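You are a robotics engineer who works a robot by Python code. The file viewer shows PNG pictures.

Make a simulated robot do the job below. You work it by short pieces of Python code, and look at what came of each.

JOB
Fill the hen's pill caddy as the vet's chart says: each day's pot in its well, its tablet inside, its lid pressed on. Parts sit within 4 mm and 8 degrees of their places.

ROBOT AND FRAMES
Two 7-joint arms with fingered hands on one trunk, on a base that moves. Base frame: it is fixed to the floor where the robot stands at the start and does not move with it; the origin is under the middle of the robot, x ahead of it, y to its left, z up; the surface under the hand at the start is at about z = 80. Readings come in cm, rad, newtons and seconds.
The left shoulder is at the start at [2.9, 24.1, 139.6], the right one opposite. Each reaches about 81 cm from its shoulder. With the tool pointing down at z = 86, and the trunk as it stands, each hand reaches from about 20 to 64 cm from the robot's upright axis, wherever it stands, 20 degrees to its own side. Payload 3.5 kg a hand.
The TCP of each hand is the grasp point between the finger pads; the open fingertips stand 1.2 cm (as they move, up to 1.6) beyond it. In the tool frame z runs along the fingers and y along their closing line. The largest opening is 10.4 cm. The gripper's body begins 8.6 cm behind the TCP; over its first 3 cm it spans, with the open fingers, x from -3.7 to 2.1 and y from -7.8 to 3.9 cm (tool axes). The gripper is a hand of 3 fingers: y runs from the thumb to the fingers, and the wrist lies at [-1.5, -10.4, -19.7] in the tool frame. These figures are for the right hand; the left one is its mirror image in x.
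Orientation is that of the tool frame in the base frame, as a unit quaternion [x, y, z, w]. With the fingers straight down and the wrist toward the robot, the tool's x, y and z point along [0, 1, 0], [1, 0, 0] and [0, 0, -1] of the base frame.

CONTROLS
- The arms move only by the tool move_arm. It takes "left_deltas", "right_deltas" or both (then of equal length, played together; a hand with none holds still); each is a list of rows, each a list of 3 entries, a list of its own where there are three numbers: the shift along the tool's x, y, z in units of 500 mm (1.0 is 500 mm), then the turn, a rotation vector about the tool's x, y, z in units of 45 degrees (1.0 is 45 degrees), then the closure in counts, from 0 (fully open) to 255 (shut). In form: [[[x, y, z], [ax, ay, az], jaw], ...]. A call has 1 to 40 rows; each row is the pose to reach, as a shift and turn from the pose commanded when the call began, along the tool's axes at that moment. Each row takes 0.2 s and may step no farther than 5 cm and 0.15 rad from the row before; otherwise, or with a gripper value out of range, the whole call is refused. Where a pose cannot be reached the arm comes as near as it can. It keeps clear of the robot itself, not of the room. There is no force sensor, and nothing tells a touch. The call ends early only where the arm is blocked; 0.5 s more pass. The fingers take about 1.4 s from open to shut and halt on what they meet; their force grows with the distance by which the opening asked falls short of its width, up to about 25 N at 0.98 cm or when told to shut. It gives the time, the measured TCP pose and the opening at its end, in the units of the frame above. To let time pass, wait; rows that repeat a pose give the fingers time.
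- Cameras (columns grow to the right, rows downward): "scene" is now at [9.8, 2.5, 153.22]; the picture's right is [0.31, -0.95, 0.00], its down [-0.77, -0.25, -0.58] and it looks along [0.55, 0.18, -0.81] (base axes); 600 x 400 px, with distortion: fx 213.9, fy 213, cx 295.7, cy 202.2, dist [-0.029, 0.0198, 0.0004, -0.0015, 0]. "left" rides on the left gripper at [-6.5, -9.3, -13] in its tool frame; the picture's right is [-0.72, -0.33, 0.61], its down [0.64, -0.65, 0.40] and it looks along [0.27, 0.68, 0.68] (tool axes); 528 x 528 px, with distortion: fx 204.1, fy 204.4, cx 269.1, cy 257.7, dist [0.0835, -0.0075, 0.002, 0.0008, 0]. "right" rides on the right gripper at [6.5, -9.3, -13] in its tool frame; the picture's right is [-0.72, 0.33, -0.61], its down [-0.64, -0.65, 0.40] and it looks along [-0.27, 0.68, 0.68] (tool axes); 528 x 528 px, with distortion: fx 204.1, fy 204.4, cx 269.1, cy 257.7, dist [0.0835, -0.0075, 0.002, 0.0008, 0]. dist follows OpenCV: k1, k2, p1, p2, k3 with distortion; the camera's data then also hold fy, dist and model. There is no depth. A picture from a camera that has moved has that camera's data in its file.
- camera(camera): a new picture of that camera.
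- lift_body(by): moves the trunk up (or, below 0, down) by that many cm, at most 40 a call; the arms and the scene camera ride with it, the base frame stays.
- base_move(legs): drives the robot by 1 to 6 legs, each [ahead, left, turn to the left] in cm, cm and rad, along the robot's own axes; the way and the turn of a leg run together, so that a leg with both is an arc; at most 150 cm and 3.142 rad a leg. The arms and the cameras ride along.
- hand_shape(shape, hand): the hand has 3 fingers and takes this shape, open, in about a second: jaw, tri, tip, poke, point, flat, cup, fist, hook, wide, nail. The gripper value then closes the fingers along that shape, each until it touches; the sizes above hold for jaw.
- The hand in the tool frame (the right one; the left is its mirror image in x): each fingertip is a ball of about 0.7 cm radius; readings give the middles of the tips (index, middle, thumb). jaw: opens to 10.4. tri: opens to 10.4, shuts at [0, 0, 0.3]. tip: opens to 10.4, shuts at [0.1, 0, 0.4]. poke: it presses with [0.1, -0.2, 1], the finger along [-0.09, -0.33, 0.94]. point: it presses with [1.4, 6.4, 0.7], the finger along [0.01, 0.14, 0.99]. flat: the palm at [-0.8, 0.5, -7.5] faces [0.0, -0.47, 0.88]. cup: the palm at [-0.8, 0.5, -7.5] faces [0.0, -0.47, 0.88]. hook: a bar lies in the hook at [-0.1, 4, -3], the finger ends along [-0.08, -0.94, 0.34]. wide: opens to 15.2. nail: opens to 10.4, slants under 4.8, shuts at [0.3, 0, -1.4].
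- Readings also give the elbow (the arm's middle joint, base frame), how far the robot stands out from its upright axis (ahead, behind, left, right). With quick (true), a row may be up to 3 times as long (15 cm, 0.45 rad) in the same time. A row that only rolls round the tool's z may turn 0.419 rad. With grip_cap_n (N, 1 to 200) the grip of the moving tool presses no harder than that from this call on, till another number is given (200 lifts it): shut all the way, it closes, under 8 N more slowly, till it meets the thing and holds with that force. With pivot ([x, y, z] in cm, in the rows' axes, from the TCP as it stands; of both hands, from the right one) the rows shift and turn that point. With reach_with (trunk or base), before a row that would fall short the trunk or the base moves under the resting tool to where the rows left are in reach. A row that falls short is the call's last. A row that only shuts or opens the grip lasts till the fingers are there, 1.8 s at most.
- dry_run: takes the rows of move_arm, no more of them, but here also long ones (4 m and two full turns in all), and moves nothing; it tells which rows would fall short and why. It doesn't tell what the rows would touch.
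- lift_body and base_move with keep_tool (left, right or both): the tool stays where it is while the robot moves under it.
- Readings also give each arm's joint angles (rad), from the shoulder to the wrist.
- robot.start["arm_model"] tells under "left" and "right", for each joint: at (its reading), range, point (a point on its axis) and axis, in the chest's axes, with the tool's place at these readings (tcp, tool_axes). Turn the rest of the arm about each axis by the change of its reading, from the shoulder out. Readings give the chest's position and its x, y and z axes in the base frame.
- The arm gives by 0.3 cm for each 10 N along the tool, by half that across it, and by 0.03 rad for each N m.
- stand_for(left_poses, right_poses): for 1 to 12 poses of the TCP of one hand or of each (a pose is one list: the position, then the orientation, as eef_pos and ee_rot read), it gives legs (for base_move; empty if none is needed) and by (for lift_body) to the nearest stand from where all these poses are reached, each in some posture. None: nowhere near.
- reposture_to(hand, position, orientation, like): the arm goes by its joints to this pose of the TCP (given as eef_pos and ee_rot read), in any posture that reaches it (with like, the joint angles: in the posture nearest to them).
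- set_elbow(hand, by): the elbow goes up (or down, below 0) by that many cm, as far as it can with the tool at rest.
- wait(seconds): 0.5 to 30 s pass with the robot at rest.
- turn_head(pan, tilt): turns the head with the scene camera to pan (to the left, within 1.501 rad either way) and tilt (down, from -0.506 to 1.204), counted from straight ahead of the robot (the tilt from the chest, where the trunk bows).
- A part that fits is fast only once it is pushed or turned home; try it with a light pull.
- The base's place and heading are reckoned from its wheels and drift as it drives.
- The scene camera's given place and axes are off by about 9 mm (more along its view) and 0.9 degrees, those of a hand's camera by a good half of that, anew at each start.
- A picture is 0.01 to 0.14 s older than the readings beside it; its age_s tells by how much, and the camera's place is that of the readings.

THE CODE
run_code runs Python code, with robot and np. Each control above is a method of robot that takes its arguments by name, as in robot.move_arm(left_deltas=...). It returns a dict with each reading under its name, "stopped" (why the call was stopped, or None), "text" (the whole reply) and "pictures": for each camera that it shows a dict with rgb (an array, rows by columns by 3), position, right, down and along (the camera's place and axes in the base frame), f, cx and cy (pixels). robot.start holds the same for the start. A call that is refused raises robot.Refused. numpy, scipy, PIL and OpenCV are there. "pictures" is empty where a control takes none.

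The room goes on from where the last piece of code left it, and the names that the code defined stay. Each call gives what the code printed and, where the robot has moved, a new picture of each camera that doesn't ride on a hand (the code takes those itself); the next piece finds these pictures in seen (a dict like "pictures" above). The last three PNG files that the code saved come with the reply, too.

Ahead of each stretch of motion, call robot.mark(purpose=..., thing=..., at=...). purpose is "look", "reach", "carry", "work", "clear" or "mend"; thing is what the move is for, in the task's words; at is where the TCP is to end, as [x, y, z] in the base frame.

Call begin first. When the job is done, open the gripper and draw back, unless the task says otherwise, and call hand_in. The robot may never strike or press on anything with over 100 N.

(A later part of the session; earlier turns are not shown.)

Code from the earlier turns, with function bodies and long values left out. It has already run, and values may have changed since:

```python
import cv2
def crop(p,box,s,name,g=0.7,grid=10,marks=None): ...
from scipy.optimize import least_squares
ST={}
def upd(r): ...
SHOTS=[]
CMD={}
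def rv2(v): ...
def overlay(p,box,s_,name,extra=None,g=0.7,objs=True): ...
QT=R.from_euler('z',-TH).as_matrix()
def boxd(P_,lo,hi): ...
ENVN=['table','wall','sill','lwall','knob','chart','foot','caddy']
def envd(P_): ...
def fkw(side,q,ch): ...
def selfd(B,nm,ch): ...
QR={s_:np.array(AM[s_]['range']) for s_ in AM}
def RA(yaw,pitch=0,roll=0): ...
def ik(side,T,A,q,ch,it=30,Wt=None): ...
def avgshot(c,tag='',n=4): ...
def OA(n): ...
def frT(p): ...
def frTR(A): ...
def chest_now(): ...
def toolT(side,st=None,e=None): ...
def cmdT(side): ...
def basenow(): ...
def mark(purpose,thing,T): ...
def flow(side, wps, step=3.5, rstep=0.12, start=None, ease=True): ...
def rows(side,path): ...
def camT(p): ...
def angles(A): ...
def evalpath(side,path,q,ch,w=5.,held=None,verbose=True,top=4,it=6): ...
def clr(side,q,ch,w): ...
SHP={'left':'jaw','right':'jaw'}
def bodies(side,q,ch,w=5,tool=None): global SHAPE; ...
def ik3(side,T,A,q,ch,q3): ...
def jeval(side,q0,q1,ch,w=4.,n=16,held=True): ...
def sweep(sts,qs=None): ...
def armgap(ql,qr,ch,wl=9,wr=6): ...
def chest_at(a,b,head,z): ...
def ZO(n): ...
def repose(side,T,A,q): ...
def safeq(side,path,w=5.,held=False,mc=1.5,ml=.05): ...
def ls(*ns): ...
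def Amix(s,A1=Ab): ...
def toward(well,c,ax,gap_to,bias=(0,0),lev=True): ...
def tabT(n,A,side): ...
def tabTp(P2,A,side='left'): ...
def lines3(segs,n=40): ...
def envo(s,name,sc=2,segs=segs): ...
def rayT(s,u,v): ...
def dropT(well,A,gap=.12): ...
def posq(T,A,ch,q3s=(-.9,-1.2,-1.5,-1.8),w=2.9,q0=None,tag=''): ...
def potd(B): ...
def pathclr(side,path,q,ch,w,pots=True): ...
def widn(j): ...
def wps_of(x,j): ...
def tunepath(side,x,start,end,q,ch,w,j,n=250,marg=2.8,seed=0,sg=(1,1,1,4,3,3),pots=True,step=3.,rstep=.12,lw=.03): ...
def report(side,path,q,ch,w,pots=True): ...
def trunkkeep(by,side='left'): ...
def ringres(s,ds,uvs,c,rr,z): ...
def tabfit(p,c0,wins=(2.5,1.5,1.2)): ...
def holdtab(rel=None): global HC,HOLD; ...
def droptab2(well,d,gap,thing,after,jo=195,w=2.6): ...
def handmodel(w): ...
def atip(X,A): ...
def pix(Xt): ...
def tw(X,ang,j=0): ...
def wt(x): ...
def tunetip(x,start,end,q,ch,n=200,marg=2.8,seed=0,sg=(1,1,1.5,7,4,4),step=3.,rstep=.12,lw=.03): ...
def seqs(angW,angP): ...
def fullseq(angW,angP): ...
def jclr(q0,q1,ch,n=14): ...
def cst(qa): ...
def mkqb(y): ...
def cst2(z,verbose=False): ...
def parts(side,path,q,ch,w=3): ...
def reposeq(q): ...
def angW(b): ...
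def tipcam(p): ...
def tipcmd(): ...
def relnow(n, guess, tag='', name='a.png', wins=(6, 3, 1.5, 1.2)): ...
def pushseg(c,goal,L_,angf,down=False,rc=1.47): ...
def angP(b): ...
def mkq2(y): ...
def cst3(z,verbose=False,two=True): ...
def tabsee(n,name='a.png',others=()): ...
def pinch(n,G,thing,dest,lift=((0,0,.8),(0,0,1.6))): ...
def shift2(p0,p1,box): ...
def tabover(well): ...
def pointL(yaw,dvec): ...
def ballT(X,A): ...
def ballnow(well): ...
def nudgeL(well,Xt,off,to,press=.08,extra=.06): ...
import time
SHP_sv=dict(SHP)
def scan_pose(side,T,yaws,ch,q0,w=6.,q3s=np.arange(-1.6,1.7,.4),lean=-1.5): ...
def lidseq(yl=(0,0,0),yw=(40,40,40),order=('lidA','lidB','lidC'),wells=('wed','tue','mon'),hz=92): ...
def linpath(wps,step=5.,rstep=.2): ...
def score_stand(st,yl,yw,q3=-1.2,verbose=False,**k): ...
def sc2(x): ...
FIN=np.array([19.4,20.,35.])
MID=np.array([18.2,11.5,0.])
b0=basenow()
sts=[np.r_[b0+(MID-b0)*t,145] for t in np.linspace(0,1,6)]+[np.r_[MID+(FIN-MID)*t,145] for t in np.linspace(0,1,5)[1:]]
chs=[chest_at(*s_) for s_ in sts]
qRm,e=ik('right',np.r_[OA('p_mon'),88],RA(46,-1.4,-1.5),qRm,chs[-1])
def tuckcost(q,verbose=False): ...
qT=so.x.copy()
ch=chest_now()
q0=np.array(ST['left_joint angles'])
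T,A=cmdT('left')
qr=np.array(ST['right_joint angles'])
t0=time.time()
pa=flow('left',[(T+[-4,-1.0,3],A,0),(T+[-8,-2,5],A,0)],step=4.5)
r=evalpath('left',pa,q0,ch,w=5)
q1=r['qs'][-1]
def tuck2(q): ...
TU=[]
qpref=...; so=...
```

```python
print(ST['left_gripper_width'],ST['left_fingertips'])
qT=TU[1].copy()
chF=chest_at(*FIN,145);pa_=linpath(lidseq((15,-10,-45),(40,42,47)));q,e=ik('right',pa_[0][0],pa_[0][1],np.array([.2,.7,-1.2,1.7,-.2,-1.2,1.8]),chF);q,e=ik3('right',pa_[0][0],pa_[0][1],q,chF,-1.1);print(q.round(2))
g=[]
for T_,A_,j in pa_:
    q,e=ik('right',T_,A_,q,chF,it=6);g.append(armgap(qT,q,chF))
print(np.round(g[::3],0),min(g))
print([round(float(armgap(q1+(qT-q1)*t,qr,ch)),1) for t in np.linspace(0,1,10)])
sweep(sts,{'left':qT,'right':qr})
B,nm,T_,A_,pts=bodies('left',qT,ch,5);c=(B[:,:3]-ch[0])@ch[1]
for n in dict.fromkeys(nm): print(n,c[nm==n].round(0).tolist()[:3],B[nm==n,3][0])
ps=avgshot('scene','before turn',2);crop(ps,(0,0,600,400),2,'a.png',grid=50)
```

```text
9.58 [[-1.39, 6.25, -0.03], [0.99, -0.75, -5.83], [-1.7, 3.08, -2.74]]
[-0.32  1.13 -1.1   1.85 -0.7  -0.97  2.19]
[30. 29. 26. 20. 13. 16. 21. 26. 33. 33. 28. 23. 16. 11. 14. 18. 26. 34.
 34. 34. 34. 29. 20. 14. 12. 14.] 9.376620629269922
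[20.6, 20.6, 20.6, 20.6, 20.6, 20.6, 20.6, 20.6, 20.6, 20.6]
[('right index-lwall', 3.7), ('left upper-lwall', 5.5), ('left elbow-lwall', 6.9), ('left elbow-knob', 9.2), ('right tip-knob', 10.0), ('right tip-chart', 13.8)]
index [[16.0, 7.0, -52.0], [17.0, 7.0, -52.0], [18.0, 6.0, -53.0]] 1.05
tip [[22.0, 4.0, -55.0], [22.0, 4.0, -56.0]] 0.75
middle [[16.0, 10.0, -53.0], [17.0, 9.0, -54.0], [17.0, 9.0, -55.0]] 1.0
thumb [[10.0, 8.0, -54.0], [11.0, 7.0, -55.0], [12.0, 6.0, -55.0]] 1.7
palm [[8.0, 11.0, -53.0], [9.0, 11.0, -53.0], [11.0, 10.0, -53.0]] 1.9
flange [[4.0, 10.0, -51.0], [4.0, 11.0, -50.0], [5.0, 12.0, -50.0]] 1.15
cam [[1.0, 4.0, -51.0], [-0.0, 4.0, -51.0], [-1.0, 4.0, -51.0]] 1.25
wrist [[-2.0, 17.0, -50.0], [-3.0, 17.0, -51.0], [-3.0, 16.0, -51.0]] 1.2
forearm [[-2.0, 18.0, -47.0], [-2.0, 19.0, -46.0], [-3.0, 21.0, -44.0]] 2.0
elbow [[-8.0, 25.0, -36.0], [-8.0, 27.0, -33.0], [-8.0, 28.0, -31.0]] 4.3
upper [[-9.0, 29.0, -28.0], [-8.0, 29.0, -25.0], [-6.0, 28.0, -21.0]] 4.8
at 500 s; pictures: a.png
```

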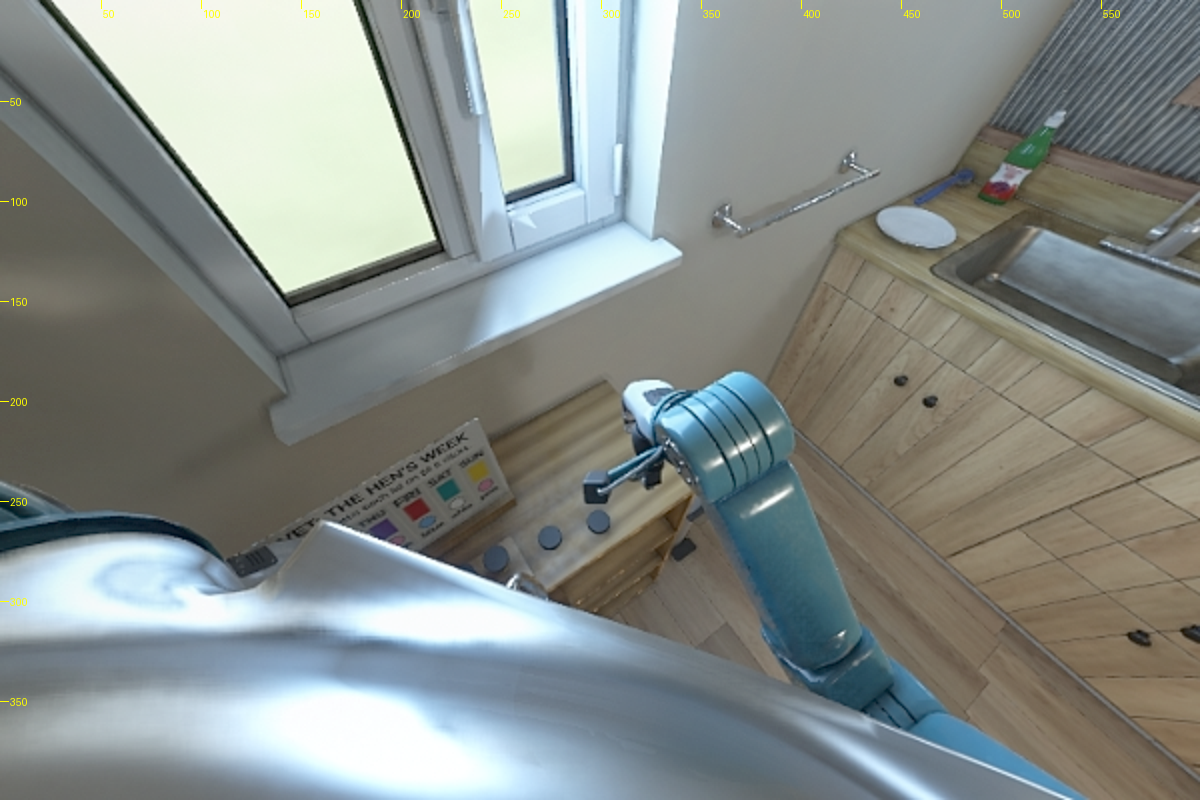

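```python
t0=time.time()
def lowd(B,ch):
    c=(B[:,:3]-ch[0])@ch[1];return (boxd(c,[-13,-12,-120],[16,12,-34])-B[:,3]).min()
print('start pose waist gap',lowd(bodies('left',np.array(robot.start['left_joint angles']),ch,5)[0],ch),lowd(bodies('right',qr,ch,5)[0],ch))
SHP['left']='point'
def tuck3(q):
    r=[tuckcost(q),[max(0,5-lowd(bodies('left',q,ch,5)[0],ch))]]
    for t in np.linspace(.1,.9,9):
        B,nm,T_,A_,pts=bodies('left',q1+(q-q1)*t,ch,5);D=envd(B[:,:3])-B[:,3:];r.append(np.maximum(0,np.array([7,7,7,7,7,5,7,9])-D.min(0))*.7);r.append([max(0,5-lowd(B,ch))*.7,max(0,3-selfd(B,nm,ch).min())*.7])
    return np.concatenate(r)
TU=[]
for qpref in (np.array([-.8,.15,-.2,2.,2.6,1.5,-1.]),np.array([-.75,.12,-.1,2.,1.5,.5,-.6]),np.array([-.7,.15,-.1,1.9,0.,-1.4,-.6]),np.array([-.75,.12,-.11,1.91,-.26,.85,-.56]),np.array([-.75,.12,-.1,2.2,1.8,-.6,-.6]),np.array([-.75,.12,-.1,1.7,.6,-.8,-.6])):
    so=least_squares(tuck3,qpref,bounds=(QR['left'][:,0]+.15,QR['left'][:,1]-.15),max_nfev=15);tuckcost(so.x,True);TU.append(so.x)
    ws,Ts,tl,sd=jeval('left',q1,so.x,ch,w=5,n=15,held=False);print('   ',round(so.cost,2),ws,round(sd,1),'waist',round(min(lowd(bodies('left',q1+(so.x-q1)*t,ch,5)[0],ch) for t in np.linspace(0,1,11)),1),Ts[::2].round(0).tolist())
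Tr,Ar=toolT('right');print('right',Tr,angles(Ar),Ar[:,2])
q=qr.copy()
for s_ in [np.r_[b0+(MID-b0)*t,145] for t in np.linspace(0,1,9)]+[np.r_[MID+(FIN-MID)*t,145] for t in np.linspace(0,1,7)[1:]]:
    c_=chest_at(*s_);q,e=ik('right',Tr,Ar,q,c_,it=8);D,nm,_,_,pts,B=clr('right',q,c_,6);print(s_.round(0),q.round(2),round(e,3),D.min().round(1),selfd(B,nm,c_).min().round(1),pts[3].round(0))
print(time.time()-t0)
```

```text
start pose waist gap 23.246791624090346 4.094523016276558
{'tip-caddy': 8.2, 'elbow-lwall': 9.0, 'palm-knob': 6.6, 'index-lwall': 5.7, 'palm-lwall': 5.5, 'upper-lwall': 5.5} self 3.2 gap 21.0 tcp in chest [ -5.  28. -53.] z 92.0 el [-18.  23. -22.] tool z [-0.36 -0.56 -0.75] q [-0.83 -0.04 -0.02  2.06  2.7   1.82 -1.77]
    8.24 [('tip-chart', 3.8), ('elbow-lwall', 4.7), ('upper-lwall', 5.5)] 2.1 waist 3.9 [[52.0, 28.0, 102.0], [52.0, 20.0, 99.0], [53.0, 16.0, 98.0], [55.0, 14.0, 97.0], [55.0, 16.0, 95.0], [53.0, 20.0, 93.0], [47.0, 26.0, 92.0], [38.0, 30.0, 92.0]]
{'upper-knob': 13.2, 'elbow-knob': 8.9, 'elbow-lwall': 5.2, 'wrist-lwall': 2.2} self 3.8 gap 14.2 tcp in chest [ 31.   6. -16.] z 128.0 el [ -5.  30. -29.] tool z [ 0.51 -0.62  0.6 ] q [-0.34  0.23 -0.36  2.   -0.31  0.64  2.35]
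    6.95 [('elbow-lwall', 7.8), ('elbow-wall', 9.8), ('middle-chart', 10.6)] 2.9 waist 4.3 [[52.0, 28.0, 102.0], [48.0, 15.0, 103.0], [44.0, 5.0, 109.0], [42.0, -1.0, 115.0], [41.0, -4.0, 121.0], [41.0, -7.0, 125.0], [41.0, -9.0, 127.0], [43.0, -12.0, 128.0]]
{'middle-caddy': 8.1, 'forearm-knob': 6.5, 'wrist-knob': 7.5, 'wrist-lwall': 5.6, 'palm-lwall': 5.3} self 4.3 gap 14.4 tcp in chest [ 15.  14. -50.] z 95.0 el [-14.  25. -26.] tool z [ 0.82 -0.56  0.15] q [-0.66  0.02  0.15  1.26  2.27 -1.09 -0.59]
    3.04 [('elbow-lwall', 6.0), ('upper-lwall', 7.1), ('elbow-knob', 7.8)] 4.3 waist 4.3 [[52.0, 28.0, 102.0], [48.0, 22.0, 96.0], [45.0, 16.0, 93.0], [43.0, 11.0, 92.0], [42.0, 6.0, 92.0], [42.0, 4.0, 92.0], [41.0, 4.0, 93.0], [40.0, 6.0, 95.0]]
{'elbow-lwall': 6.6, 'wrist-knob': 7.7, 'cam-knob': 7.1, 'wrist-lwall': 5.9, 'thumb-lwall': 4.1} self 5.0 gap 14.8 tcp in chest [ 27.  19. -28.] z 116.0 el [-13.  28. -26.] tool z [0.68 0.67 0.31] q [-0.62  0.14 -0.14  1.73 -0.14  1.26 -0.81]
    2.02 [('elbow-lwall', 6.0), ('upper-lwall', 7.6), ('elbow-wall', 9.8)] 4.4 waist 4.2 [[52.0, 28.0, 102.0], [51.0, 16.0, 102.0], [51.0, 8.0, 105.0], [52.0, 2.0, 110.0], [53.0, -1.0, 114.0], [53.0, -1.0, 117.0], [52.0, -1.0, 118.0], [51.0, -1.0, 116.0]]
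{'wrist-chart': 19.4, 'upper-knob': 15.2, 'elbow-knob': 9.8, 'elbow-lwall': 4.3, 'wrist-lwall': 2.5} self 4.2 gap 10.7 tcp in chest [ 41.  -1. -19.] z 125.0 el [  3.  27. -30.] tool z [ 0.65 -0.58  0.5 ] q [-0.07  0.15 -0.44  1.91  1.69 -0.26  0.66]
    6.02 [('elbow-lwall', 8.2), ('elbow-wall', 9.8), ('middle-chart', 10.6)] 1.8 waist 3.4 [[52.0, 28.0, 102.0], [47.0, 18.0, 100.0], [44.0, 8.0, 101.0], [42.0, -1.0, 104.0], [41.0, -9.0, 108.0], [41.0, -15.0, 114.0], [42.0, -20.0, 120.0], [44.0, -24.0, 125.0]]
{'middle-caddy': 7.4, 'tip-caddy': 6.7, 'wrist-lwall': 5.4, 'flange-lwall': 4.6} self 4.4 gap 13.3 tcp in chest [ 21.  18. -58.] z 87.0 el [-15.  25. -25.] tool z [ 0.42  0.05 -0.91] q [-0.69  0.04  0.05  1.58  1.96 -0.45 -2.12]
    3.1 [('elbow-lwall', 5.7), ('upper-lwall', 6.7), ('elbow-wall', 9.8)] 4.4 waist 4.2 [[52.0, 28.0, 102.0], [48.0, 21.0, 98.0], [46.0, 14.0, 95.0], [45.0, 8.0, 93.0], [46.0, 4.0, 92.0], [47.0, 2.0, 91.0], [47.0, 2.0, 89.0], [46.0, 4.0, 87.0]]
right [ 43.91 -13.84 115.71] [-25.75  -0.39  -0.14] [-0.01  0.   -1.  ]
[ 19.  10. -52. 145.] [ 0.34 -0.1  -0.86  2.11 -0.08 -1.81  0.4 ] 0.0 24.5 -0.6 [ 13. -13. 117.]
[ 19.  10. -46. 145.] [ 0.31 -0.04 -0.81  2.19 -0.11 -1.85  0.43] 0.0 24.5 0.8 [ 13. -14. 117.]
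[ 19.  10. -39. 145.] [ 0.27  0.02 -0.75  2.27 -0.14 -1.89  0.46] 0.0 24.5 1.7 [ 14. -15. 116.]
[ 19.  10. -33. 145.] [ 0.23  0.08 -0.68  2.35 -0.16 -1.92  0.5 ] 0.0 24.5 2.6 [ 15. -16. 116.]
[ 19.  11. -26. 145.] [ 0.17  0.14 -0.61  2.44 -0.18 -1.96  0.53] 0.0 24.5 3.3 [ 16. -17. 116.]
[ 19.  11. -20. 145.] [ 0.1   0.19 -0.54  2.52 -0.2  -1.98  0.57] 0.0 24.5 3.9 [ 16. -19. 115.]
[ 18.  11. -13. 145.] [ 0.02  0.25 -0.45  2.61 -0.21 -2.    0.61] 0.0 24.5 4.1 [ 17. -20. 115.]
[ 18.  11.  -7. 145.] [-0.08  0.3  -0.36  2.69 -0.22 -2.01  0.65] 0.0 24.5 4.0 [ 17. -21. 116.]
[ 18.  12.   0. 145.] [-0.21  0.34 -0.25  2.77 -0.22 -2.    0.7 ] 0.0 24.5 4.4 [ 17. -22. 116.]
[ 18.  13.   6. 145.] [-0.41  0.39 -0.05  2.85 -0.14 -1.93  0.76] 0.0 24.5 4.9 [ 16. -23. 118.]
[ 19.  14.  12. 145.] [-0.67  0.39  0.19  2.91 -0.04 -1.79  0.83] 0.0 24.5 5.7 [ 13. -24. 122.]
[ 19.  16.  18. 145.] [-0.97  0.31  0.45  2.94  0.06 -1.57  0.89] 0.0 24.5 7.1 [ 10. -23. 127.]
[ 19.  17.  23. 145.] [-1.26  0.15  0.65  2.93  0.17 -1.29  0.92] 0.0 24.5 7.5 [  8. -21. 134.]
[ 19.  19.  29. 145.] [-1.5  -0.03  0.76  2.88  0.26 -1.    0.93] 0.0 24.5 5.2 [  7. -17. 141.]
[ 19.  20.  35. 145.] [-1.69 -0.19  0.79  2.8   0.35 -0.74  0.92] 0.0 24.5 3.0 [  9. -12. 147.]
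21.701642990112305
at 500 s; pictures: none, as the robot has not moved
```

```python
qT=TU[2].copy()
ssw=[np.r_[b0+(MID-b0)*t,145] for t in np.linspace(0,1,9)]+[np.r_[MID+(FIN-MID)*t,145] for t in np.linspace(0,1,7)[1:]]
for H_,yw_ in (((51,-19,98),-40),((52,-21,96),-45),((49,-14,94),-35)):
    pa_=flow('right',[(H_,RA(yw_,-1.4,-1.5),108)],step=4.5);r=evalpath('right',pa_,qr,ch,w=6);q=r['qs'][-1]
    for i,s_ in enumerate(ssw):
        c_=chest_at(*s_);q,e=ik('right',np.array(H_,float),RA(yw_,-1.4,-1.5),q,c_,it=8);D,nm,_,_,pts,B=clr('right',q,c_,6)
        if i%3==2 or i==0: print('   ',s_.round(0),q.round(2),round(e,3),D.min().round(1),selfd(B,nm,c_).min().round(1),pts[3].round(0),round(armgap(qT,q,c_),1))
print(QR['right'].T)
```

```text
6 [('index-sill', (19.0, 5)), ('cam-chart', (20.6, 5)), ('tip-table', (22.0, 5)), ('index-chart', (22.8, 3))] lim 0.24 (2, 5) q6 1.17 self -2.4 ik 0.0 dq 0.18 q [ 0.32 -0.16 -0.86  1.36 -0.32 -1.17  0.73] el [ 14. -11. 117.]
    [ 19.  10. -52. 145.] [ 0.33 -0.16 -0.86  1.34 -0.32 -1.16  0.72] 0.0 19.0 -2.4 [ 14. -11. 118.] 18.1
    [ 19.  10. -39. 145.] [ 0.25 -0.01 -0.74  1.55 -0.34 -1.25  0.8 ] 0.0 19.0 1.5 [ 14. -14. 116.] 22.4
    [ 19.  11. -20. 145.] [ 0.06  0.21 -0.53  1.83 -0.34 -1.36  0.93] 0.0 19.0 5.9 [ 15. -18. 115.] 29.5
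    [ 18.  12.   0. 145.] [-0.25  0.38 -0.27  2.06 -0.33 -1.4   1.11] 0.0 19.0 9.5 [ 16. -23. 117.] 34.1
    [ 19.  16.  18. 145.] [-0.73  0.49  0.11  2.21 -0.23 -1.27  1.35] 0.0 19.0 11.4 [ 18. -25. 124.] 34.1
    [ 19.  20.  35. 145.] [-1.2   0.32  0.42  2.19 -0.2  -0.96  1.58] 0.0 19.0 9.7 [ 20. -22. 133.] 34.1
6 [('index-sill', (18.7, 5)), ('cam-chart', (18.8, 5)), ('tip-table', (20.0, 5)), ('index-chart', (23.6, 2))] lim 0.19 (2, 5) q6 1.1 self -2.7 ik 0.0 dq 0.23 q [ 0.37 -0.21 -0.82  1.18 -0.37 -1.1   0.82] el [ 16. -12. 118.]
    [ 19.  10. -52. 145.] [ 0.38 -0.21 -0.82  1.17 -0.37 -1.09  0.82] 0.0 18.7 -2.6 [ 16. -11. 118.] 18.3
    [ 19.  10. -39. 145.] [ 0.29 -0.04 -0.71  1.4  -0.38 -1.2   0.88] 0.0 18.7 0.9 [ 16. -14. 117.] 22.3
    [ 19.  11. -20. 145.] [ 0.09  0.19 -0.5   1.7  -0.37 -1.31  1.  ] 0.0 18.7 6.3 [ 16. -18. 115.] 30.1
    [ 18.  12.   0. 145.] [-0.21  0.37 -0.24  1.95 -0.33 -1.37  1.17] 0.0 18.7 9.3 [ 17. -23. 117.] 34.1
    [ 19.  16.  18. 145.] [-0.67  0.48  0.13  2.1  -0.22 -1.25  1.39] 0.0 18.7 11.3 [ 19. -24. 123.] 34.1
    [ 19.  20.  35. 145.] [-1.13  0.33  0.43  2.08 -0.17 -0.97  1.6 ] 0.0 18.7 9.7 [ 21. -21. 131.] 34.1
6 [('tip-table', (18.0, 5)), ('index-chart', (19.1, 5)), ('tip-foot', (20.1, 5)), ('index-sill', (21.3, 3))] lim 0.27 (2, 5) q6 1.07 self -3.3 ik 0.0 dq 0.19 q [ 0.22 -0.13 -0.95  1.35 -0.37 -1.07  0.77] el [ 12.  -9. 116.]
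    [ 19.  10. -52. 145.] [ 0.23 -0.14 -0.95  1.34 -0.37 -1.07  0.76] 0.0 18.0 -3.2 [ 12.  -9. 116.] 12.4
    [ 19.  10. -39. 145.] [ 0.16  0.   -0.83  1.51 -0.4  -1.15  0.85] 0.0 18.0 -0.8 [ 12. -12. 115.] 16.2
    [ 19.  11. -20. 145.] [-0.01  0.19 -0.65  1.76 -0.43 -1.25  1.01] 0.0 18.0 2.7 [ 13. -17. 115.] 23.3
    [ 18.  12.   0. 145.] [-0.27  0.35 -0.43  1.97 -0.45 -1.31  1.21] 0.0 18.0 6.0 [ 15. -22. 117.] 31.1
    [ 19.  16.  18. 145.] [-0.68  0.5  -0.13  2.12 -0.4  -1.23  1.48] 0.0 18.0 10.2 [ 18. -24. 123.] 34.1
    [ 19.  20.  35. 145.] [-1.14  0.43  0.13  2.12 -0.45 -1.01  1.82] 0.0 18.0 10.8 [ 23. -23. 131.] 34.1
[[-1.15 -0.4  -2.57  0.03 -2.86 -2.01 -3.  ]
 [ 2.97  2.57  2.57  2.51  2.86  2.01  3.  ]]
at 500 s; pictures: none, as the robot has not moved
```

```python
def tonow(Tf,Af,chf,chn): return chn[0]+chn[1]@(chf[1].T@(np.array(Tf,float)-chf[0])),chn[1]@chf[1].T@Af
Hf=np.array([51,31,112.]);Af=RA(42,-1.4,-1.5);Hn,An=tonow(Hf,Af,chF,ch);print(Hn,angles(An))
paR=flow('right',[(Hn,An,108)],step=4.);r=evalpath('right',paR,qr,ch,w=6);qRide=r['qs'][-1];print('gap',round(min(armgap(q1+(qT-q1)*t,qRide,ch) for t in np.linspace(0,1,8)),1))
sweep(ssw,{'left':qT,'right':qRide})
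for yl in ((10,-15,-45),(0,-25,-50),(-10,-30,-50)):
    pa_=linpath([(Hf,Af,108)]+lidseq(yl,(40,42,46)),step=4,rstep=.12);r=evalpath('right',pa_,qRide,chF,w=6,top=6);print('   gap',round(min(armgap(qT,q,chF) for q in r['qs'][::2]),1),r['qs'].min(0).round(2),r['qs'].max(0).round(2))
```

```text
[ 32.12 -21.74 112.13] [-45.25   1.67  -1.54]
5 [('index-sill', (26.1, 0)), ('tip-chart', (28.0, 0)), ('index-wall', (31.5, 0)), ('tip-table', (37.8, 3))] lim 0.11 (4, 4) q6 1.76 self -0.0 ik 0.0 dq 0.08 q [ 0.08  0.22 -0.71  2.4  -0.2  -1.76  0.54] el [  1. -13. 115.]
gap 29.0
[('left palm-lwall', 5.3), ('left wrist-lwall', 5.6), ('left forearm-knob', 6.4), ('left wrist-knob', 7.0), ('left palm-caddy', 8.2), ('left elbow-knob', 8.4)]
101 [('tip-foot', (3.0, 98)), ('index-foot', (3.8, 13)), ('middle-chart', (3.9, 58)), ('tip-table', (4.6, 13)), ('index-chart', (4.8, 88)), ('cam-knob', (5.3, 98))] lim 0.07 (4, 2) q6 0.43 self 0.2 ik 0.0 dq 0.23 q [ 0.18  0.12 -0.84  1.48 -0.26 -0.99  0.77] el [ 42.   4. 115.]
   gap 13.1 [-1.05 -0.03 -0.85  1.05 -0.82 -1.76  0.54] [ 0.27  0.66  0.24  2.45 -0.2  -0.43  1.93]
101 [('tip-foot', (3.0, 98)), ('index-foot', (3.6, 13)), ('middle-chart', (3.9, 58)), ('tip-table', (4.6, 13)), ('index-chart', (4.8, 88)), ('cam-knob', (5.3, 98))] lim 0.07 (4, 2) q6 0.59 self 0.7 ik 0.0 dq 0.23 q [ 0.19  0.13 -0.85  1.48 -0.26 -1.    0.78] el [ 42.   4. 116.]
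   gap 13.1 [-1.01 -0.02 -0.86  1.05 -0.77 -1.76  0.54] [ 0.28  0.61  0.24  2.44 -0.16 -0.59  1.95]
101 [('tip-foot', (3.0, 98)), ('index-foot', (3.7, 13)), ('middle-chart', (3.9, 58)), ('tip-table', (4.6, 13)), ('index-chart', (4.8, 88)), ('cam-knob', (5.3, 98))] lim 0.07 (4, 2) q6 0.72 self 0.7 ik 0.0 dq 0.23 q [ 0.2   0.14 -0.87  1.48 -0.25 -1.    0.79] el [ 42.   4. 116.]
   gap 13.1 [-0.98 -0.02 -0.88  1.05 -0.73 -1.76  0.54] [ 0.29  0.6   0.22  2.44 -0.16 -0.72  1.98]
at 500 s; pictures: none, as the robot has not moved
```

```python
Hf=np.array([51.5,30,107.]);Af=RA(38,-1.4,-1.5);Hn,An=tonow(Hf,Af,chF,ch)
paR=flow('right',[(Hn,An,108)],step=4.);r=evalpath('right',paR,qr,ch,w=6);qRide=r['qs'][-1]
sweep(ssw,{'left':qT,'right':qRide})
pa_=linpath([(Hf,Af,108)]+lidseq((0,-25,-50),(40,42,46)),step=4,rstep=.12);r=evalpath('right',pa_,qRide,chF,w=6,top=6)
T,A=cmdT('left');paL=flow('left',[(T+[-4,-1.0,3],A,0),(T+[-8,-2,5],A,0)],step=3.4);print(len(paL),len(paR))
n_=max(len(paL),len(paR));paL+=[paL[-1]]*(n_-len(paL));paR+=[paR[-1]]*(n_-len(paR))
safeq('left',paL);safeq('right',paR,w=6)
def run2(paL,paR,**kw):
    r=upd(robot.move_arm(left_deltas=rows('left',paL),right_deltas=rows('right',paR),**kw))
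    for side,pa in(('left',paL),('right',paR)):
        CMD[side]=[frT(pa[-1][0]),frTR(pa[-1][1]),int(round(pa[-1][2]))];p,M=toolT(side);print(side,p,'err',p-pa[-1][0],ST[side+'_joint angles'])
    assert not r.get('stopped');return r
mark('clear','left hand away from the caddy',paL[-1][0]);run2(paL,paR)
q1=np.array(ST['left_joint angles']);ch=chest_now();ws,Ts,tl,sd=jeval('left',q1,qT,ch,w=5,n=15,held=False);print(ws,sd)
Tt,At=fkw('left',qT,ch)[:2];print(Tt,At.round(2))
pl=avgshot('left','left retreat',3);crop(pl,(0,0,528,528),2,'a.png',grid=50)
```

```text
6 [('index-sill', (25.7, 0)), ('tip-chart', (27.6, 0)), ('index-wall', (31.3, 0)), ('index-chart', (32.9, 2))] lim 0.21 (6, 0) q6 1.58 self -0.1 ik 0.0 dq 0.08 q [-0.02  0.28 -0.71  2.3  -0.26 -1.58  0.65] el [ -2. -12. 115.]
[('left palm-lwall', 5.3), ('left wrist-lwall', 5.6), ('left forearm-knob', 6.4), ('left wrist-knob', 7.0), ('left palm-caddy', 8.2), ('left elbow-knob', 8.4)]
100 [('tip-foot', (3.0, 97)), ('index-foot', (3.6, 12)), ('middle-chart', (3.9, 57)), ('tip-table', (4.6, 12)), ('index-chart', (4.8, 87)), ('cam-knob', (5.3, 97))] lim 0.14 (1, 43) q6 0.61 self 1.0 ik 0.0 dq 0.23 q [ 0.2   0.14 -0.87  1.48 -0.25 -1.    0.8 ] el [ 42.   4. 116.]
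4 6
6 [('middle-chart', (3.4, 0)), ('elbow-lwall', (9.6, 0)), ('elbow-wall', (9.7, 1))] lim 0.19 (4, 3) q6 0.64 self 16.6 ik 0.0 dq 0.12 q [-0.41  1.72 -1.36  2.32  2.    0.83 -0.96] el [ 65.  40. 146.]
6 [('index-sill', (25.7, 0)), ('tip-chart', (27.6, 0)), ('index-wall', (31.3, 0)), ('index-chart', (32.9, 2))] lim 0.21 (6, 0) q6 1.58 self -0.1 ik 0.0 dq 0.08 q [-0.02  0.28 -0.71  2.3  -0.26 -1.58  0.65] el [ -2. -12. 115.]
left [ 51.92  27.7  101.64] err [-0.04  0.04 -0.03] [-0.417, 1.716, -1.36, 2.325, 2.005, 0.831, -0.97]
right [ 31.07 -22.46 107.21] err [-0.09 -0.15  0.08] [0.002, 0.3, -0.728, 2.306, -0.244, -1.592, 0.677]
[('elbow-lwall', 6.0), ('upper-lwall', 7.1), ('elbow-knob', 7.8)] 4.315061294164464
[40.07  6.   94.85] [[-0.45  0.73 -0.52]
 [ 0.11 -0.53 -0.84]
 [-0.89 -0.43  0.15]]
at 501 s; pictures: scene, a.png
```

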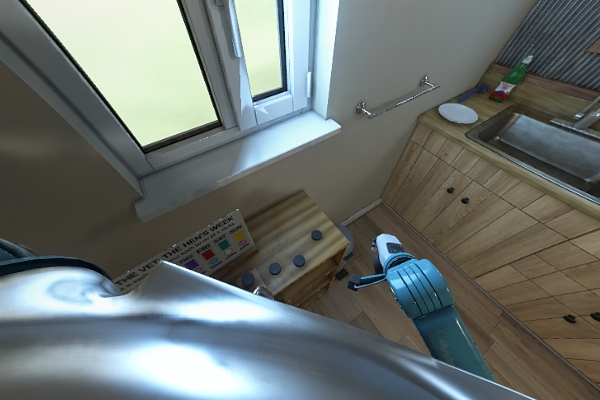

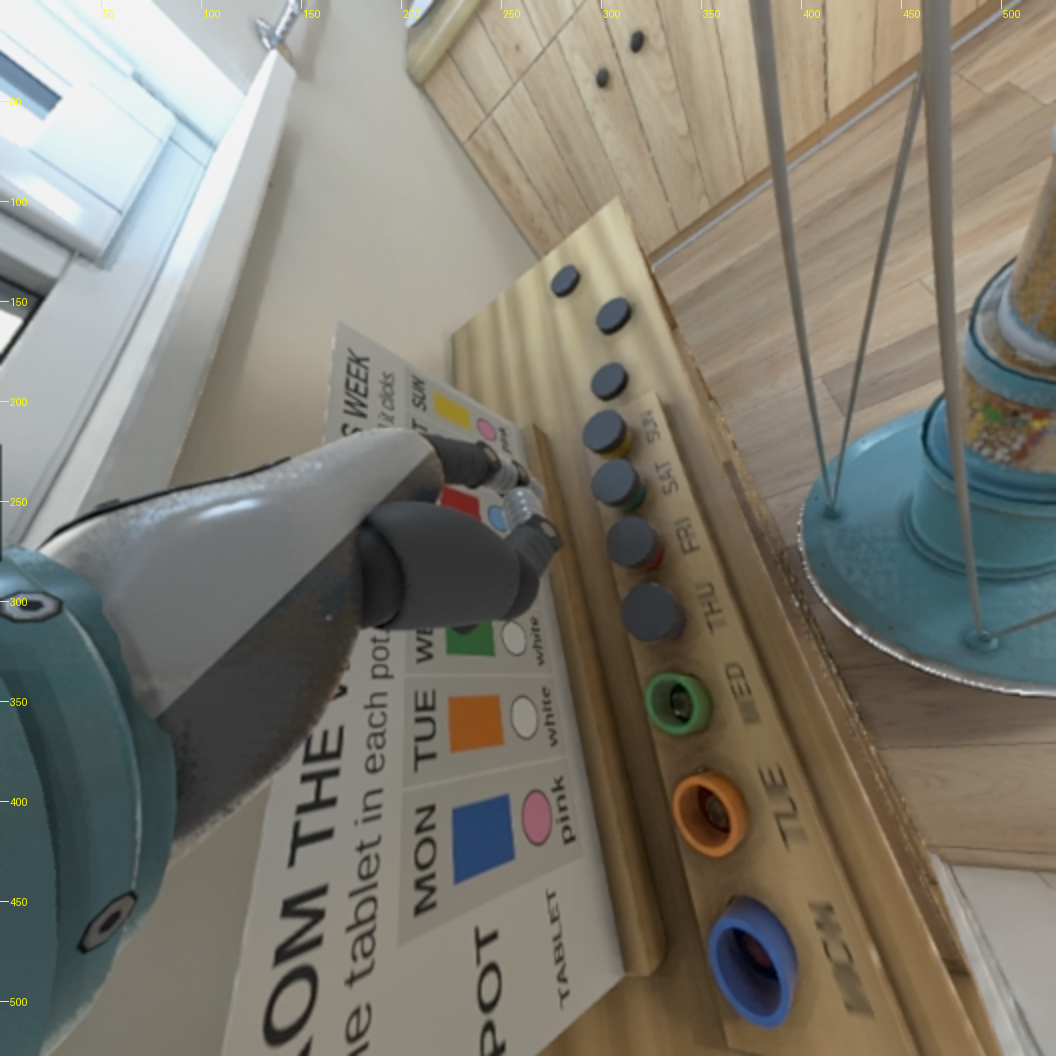

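```python
pr=avgshot('right','ride',3);crop(pr,(0,0,528,528),2,'b.png',grid=50)
ls('ray')
bn=basenow();Zb=rv2([0,0,np.radians(bn[2])])
def raysB(p,uv):
    o,M=camT(p);n=cv2.undistortPoints(np.array(uv,float)[:,None],np.array([[204.1,0,269.1],[0,204.4,257.7],[0,0,1]]),np.array([0.0835,-0.0075,0.002,0.0008,0]))[:,0];d=np.c_[n,np.ones(len(n))]@M.T
    return Zb.T@(o-np.r_[bn[:2],0]),d@Zb
o,d=raysB(pl,[(416,255),(383,0),(490,318),(470,0),(459,40),(400,270),(520,345),(460,208)]);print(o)
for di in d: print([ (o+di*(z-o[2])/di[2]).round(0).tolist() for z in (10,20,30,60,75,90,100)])
prev=[p for p in SHOTS if p['cam']=='left' and p.get('epoch')==3];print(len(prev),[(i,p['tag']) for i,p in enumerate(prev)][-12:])
crop(prev[-3],(0,0,528,528),2,'c.png',grid=50)
```

```text
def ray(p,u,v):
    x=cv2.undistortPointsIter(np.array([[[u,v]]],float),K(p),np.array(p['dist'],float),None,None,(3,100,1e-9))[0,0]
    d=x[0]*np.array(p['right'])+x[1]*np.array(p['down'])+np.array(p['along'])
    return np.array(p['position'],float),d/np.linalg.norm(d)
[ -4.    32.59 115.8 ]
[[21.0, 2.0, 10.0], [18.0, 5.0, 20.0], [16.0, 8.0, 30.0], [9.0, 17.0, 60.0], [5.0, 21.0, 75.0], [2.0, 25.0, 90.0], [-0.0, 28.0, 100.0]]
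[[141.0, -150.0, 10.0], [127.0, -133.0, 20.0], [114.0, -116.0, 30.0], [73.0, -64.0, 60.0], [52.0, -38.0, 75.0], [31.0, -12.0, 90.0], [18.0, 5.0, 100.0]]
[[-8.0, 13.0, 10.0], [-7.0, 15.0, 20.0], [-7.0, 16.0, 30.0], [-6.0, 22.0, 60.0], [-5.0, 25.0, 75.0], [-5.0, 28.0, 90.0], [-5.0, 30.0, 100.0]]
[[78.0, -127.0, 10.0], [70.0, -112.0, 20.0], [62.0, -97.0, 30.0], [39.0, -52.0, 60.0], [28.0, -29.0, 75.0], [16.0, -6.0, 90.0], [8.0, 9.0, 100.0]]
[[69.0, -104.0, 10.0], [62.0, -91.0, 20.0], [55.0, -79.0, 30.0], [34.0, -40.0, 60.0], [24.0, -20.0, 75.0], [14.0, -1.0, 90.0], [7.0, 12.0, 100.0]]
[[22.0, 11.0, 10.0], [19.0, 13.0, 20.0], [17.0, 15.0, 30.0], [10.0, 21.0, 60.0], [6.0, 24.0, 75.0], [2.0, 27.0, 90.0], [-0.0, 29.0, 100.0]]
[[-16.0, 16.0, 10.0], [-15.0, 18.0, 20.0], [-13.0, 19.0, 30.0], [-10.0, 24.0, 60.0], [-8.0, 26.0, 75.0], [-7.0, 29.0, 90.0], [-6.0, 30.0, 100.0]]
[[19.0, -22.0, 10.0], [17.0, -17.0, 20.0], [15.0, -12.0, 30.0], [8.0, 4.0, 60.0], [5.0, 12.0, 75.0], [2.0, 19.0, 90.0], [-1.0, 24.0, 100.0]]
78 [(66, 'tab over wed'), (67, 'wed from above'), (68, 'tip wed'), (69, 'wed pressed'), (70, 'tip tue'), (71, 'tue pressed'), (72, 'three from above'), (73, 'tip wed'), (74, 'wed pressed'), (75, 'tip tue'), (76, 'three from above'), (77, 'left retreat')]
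at 501 s; pictures: b.png, c.png
```

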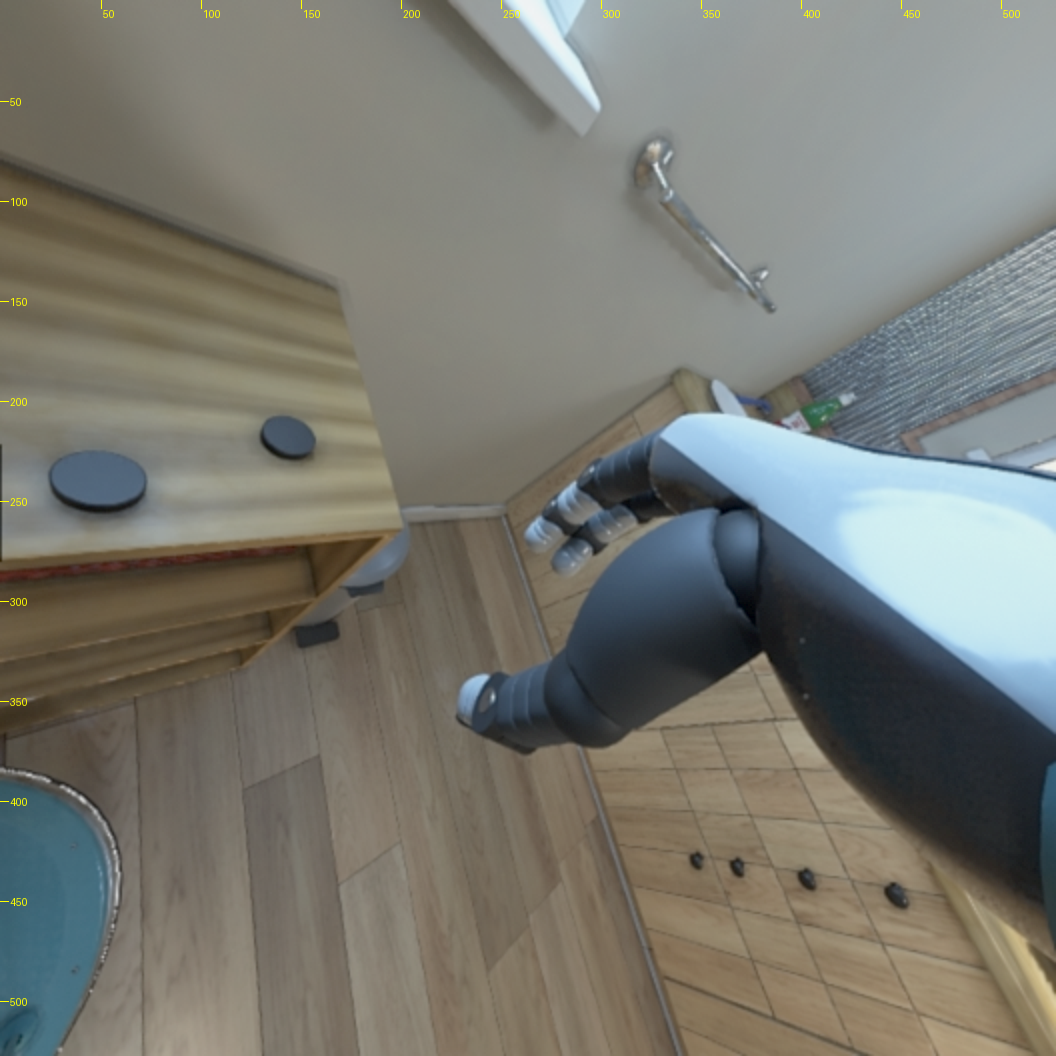

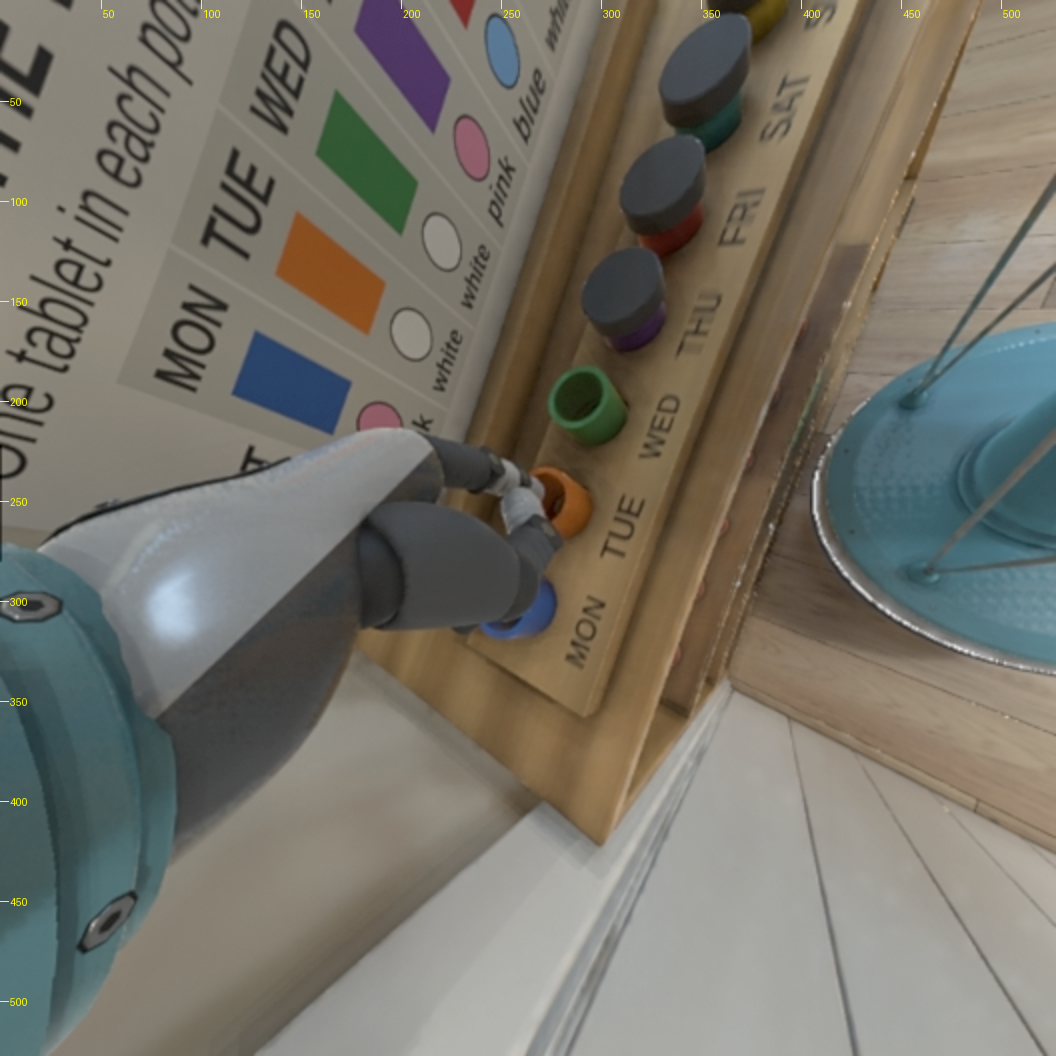

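```python
def plane_(p,uv):
    o,d=raysB(p,uv);n=np.cross(d[0],d[1]);n/=np.linalg.norm(n);return n,n@o,o
for nm_,u1,u2 in (('1',[(416,255),(383,0)],[(457,198),(527,88)]),('1b',[(416,255),(459,40)],[(457,198),(527,133)]),('2',[(490,318),(470,0)],[(461,286),(527,215)]),('2b',[(490,318),(527,305)],[(461,286),(527,280)])):
    n1,d1,o1=plane_(pl,u1);n2,d2,o2=plane_(prev[-3],u2);print(nm_,'angle',np.degrees(np.arccos(abs(n1@n2))).round(1),[np.linalg.solve([n1,n2,[0,0,1]],[d1,d2,z]).round(0).tolist() for z in (20,40,60,80,95,110)])
print(o1,o2)
for u1,u2 in (((416,255),(457,198)),((490,318),(461,286))):
    oa,da=raysB(pl,[u1]);ob,db=raysB(prev[-3],[u2]);t_=np.linalg.lstsq(np.c_[da[0],-db[0]],ob-oa,rcond=None)[0];print(oa+t_[0]*da[0],ob+t_[1]*db[0])
B,nm=bodies('left',qT,ch,5)[:2];c=(B[:,:3]-np.r_[bn[:2],0])@Zb
for n in dict.fromkeys(nm): k=nm==n;r_=np.hypot(c[k,0],c[k,1])-B[k,3];print(n,c[k][r_.argmin()].round(0),r_.min().round(1))
```

```text
1 angle 6.5 [[14.0, 11.0, 20.0], [12.0, 13.0, 40.0], [10.0, 15.0, 60.0], [8.0, 17.0, 80.0], [7.0, 19.0, 95.0], [6.0, 20.0, 110.0]]
1b angle 5.9 [[14.0, 15.0, 20.0], [14.0, 10.0, 40.0], [14.0, 5.0, 60.0], [14.0, 0.0, 80.0], [14.0, -3.0, 95.0], [14.0, -7.0, 110.0]]
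2 angle 5.1 [[-12.0, 22.0, 20.0], [-9.0, 22.0, 40.0], [-6.0, 22.0, 60.0], [-3.0, 22.0, 80.0], [-1.0, 22.0, 95.0], [2.0, 22.0, 110.0]]
2b angle 15.8 [[-6.0, 16.0, 20.0], [-8.0, 15.0, 40.0], [-9.0, 14.0, 60.0], [-11.0, 13.0, 80.0], [-12.0, 12.0, 95.0], [-13.0, 12.0, 110.0]]
[ -4.    32.59 115.8 ] [ -9.26  35.4  103.94]
[15.88  8.22 30.19] [16.19  8.68 30.13]
[-7.12 14.88 21.89] [-6.63 15.46 21.76]
index [18. 21. 93.] 26.3
tip [22. 16. 93.] 26.4
middle [13. 19. 93.] 21.9
thumb [14. 19. 96.] 21.7
palm [ 8. 24. 93.] 22.8
flange [ 5. 23. 94.] 22.2
cam [ 5. 25. 97.] 25.0
wrist [-1. 26. 94.] 24.9
forearm [ -9.  25. 106.] 24.5
elbow [-14.  24. 119.] 23.1
upper [  3.  24. 145.] 17.3
at 501 s; pictures: none, as the robot has not moved
```

```python
rm=[]
for t in np.linspace(0,1,15):
    B,nm=bodies('left',q1+(qT-q1)*t,ch,5)[:2];c=(B[:,:3]-np.r_[bn[:2],0])@Zb;k=c[:,2]<112;rm.append((np.hypot(c[k,0],c[k,1])-B[k,3]).min())
print(np.round(rm,1));assert min(rm)>19
mark('clear','left arm folded at the side',Tt);repose('left',Tt,At,qT)
qL=np.array(ST['left_joint angles']);qR=np.array(ST['right_joint angles']);b0=basenow();print(b0,ST['stands out'],chest_now()[0])
zc=chest_now()[0][2];ssw=[np.r_[b0+(MID-b0)*t,zc] for t in np.linspace(0,1,9)]+[np.r_[MID+(FIN-MID)*t,zc] for t in np.linspace(0,1,9)[1:]];sweep(ssw,{'left':qL,'right':qR})
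```

```text
[34.2 31.4 28.1 26.3 24.8 23.7 23.2 23.2 23.6 23.9 24.  24.  23.6 22.9
 21.7]
t 504.7 at [40.04  6.05 94.87] err [-0.03  0.05  0.02] rot [ 0.17 -0.18 -0.11] q [-0.668, 0.073, 0.082, 1.269, 2.356, -1.044, -0.621] el [ 31.5  37.1 119.4] chest 144.82
[ 19.33   9.59 -52.24] [39.0, 24.0, 35.5, 38.2] [ 19.82   9.14 144.82]
[('left palm-lwall', 5.2), ('left wrist-lwall', 5.5), ('left forearm-knob', 5.9), ('left elbow-lwall', 7.3), ('left elbow-knob', 7.6), ('left wrist-knob', 7.7)]
at 505 s; pictures: scene
```

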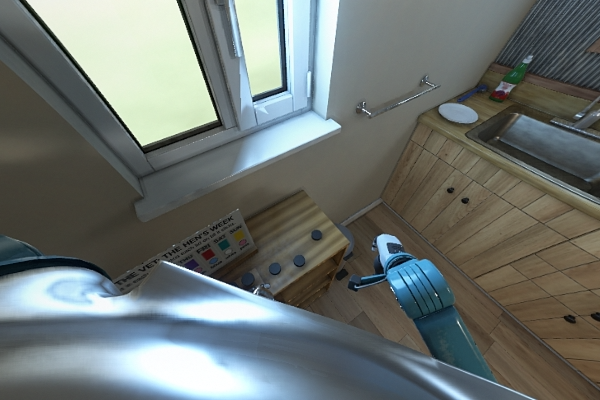

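```python
tt=np.radians(np.arange(60,200,10));arc=np.c_[FIN[0]+24*np.cos(tt),FIN[1]+24*np.sin(tt),0*tt]
cand=[]
for i,p in enumerate(SHOTS):
    if 'rgb' not in p or p['rgb'] is None: continue
    try: o,M=camT(p)
    except Exception as e: continue
    c=(arc-o)@M
    if (c[:,2]<=1).any(): continue
    n=np.abs(c[:,:2]/c[:,2:]);lim_=np.array([1.15,1.15]) if p['cam']!='scene' else np.array([1.35,.9])
    k=(n<lim_).all(1)
    if k[3:10].sum()>=5: cand.append((int(k.sum()),i,p['cam'],p['tag'],o.round(0).tolist()))
cand.sort(reverse=True);print(len(cand),cand[:12])
pl2=avgshot('left','tucked',2);crop(pl2,(0,0,528,528),2,'c.png',grid=50)
for (n_,i,*_),nm_ in zip(cand[:2],('a.png','b.png')):
    p=SHOTS[i];overlay(p,(0,0,p['rgb'].shape[1],p['rgb'].shape[0]),2,nm_,extra=arc@QT,objs=False)
```

```text
65 [(14, 242, 'left', 'push pinkM', [73.0, 34.0, 102.0]), (14, 241, 'left', 'push pinkM', [73.0, 36.0, 101.0]), (14, 240, 'left', 'push pinkM', [72.0, 37.0, 101.0]), (14, 239, 'left', 'push pinkM', [72.0, 38.0, 100.0]), (14, 237, 'left', 'push w2', [74.0, 35.0, 102.0]), (14, 236, 'left', 'push w2', [73.0, 37.0, 101.0]), (14, 235, 'left', 'push w2', [72.0, 39.0, 101.0]), (14, 182, 'scene', 'high', [26.0, 0.0, 170.0]), (14, 55, 'right', 'blue lifted', [43.0, -29.0, 95.0]), (14, 54, 'right', 'blue closed', [42.0, -29.0, 94.0]), (14, 53, 'right', 'blue at', [42.0, -29.0, 94.0]), (14, 52, 'right', 'pre blue', [42.0, -29.0, 96.0])]
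at 505 s; pictures: c.png, a.png, b.png
```

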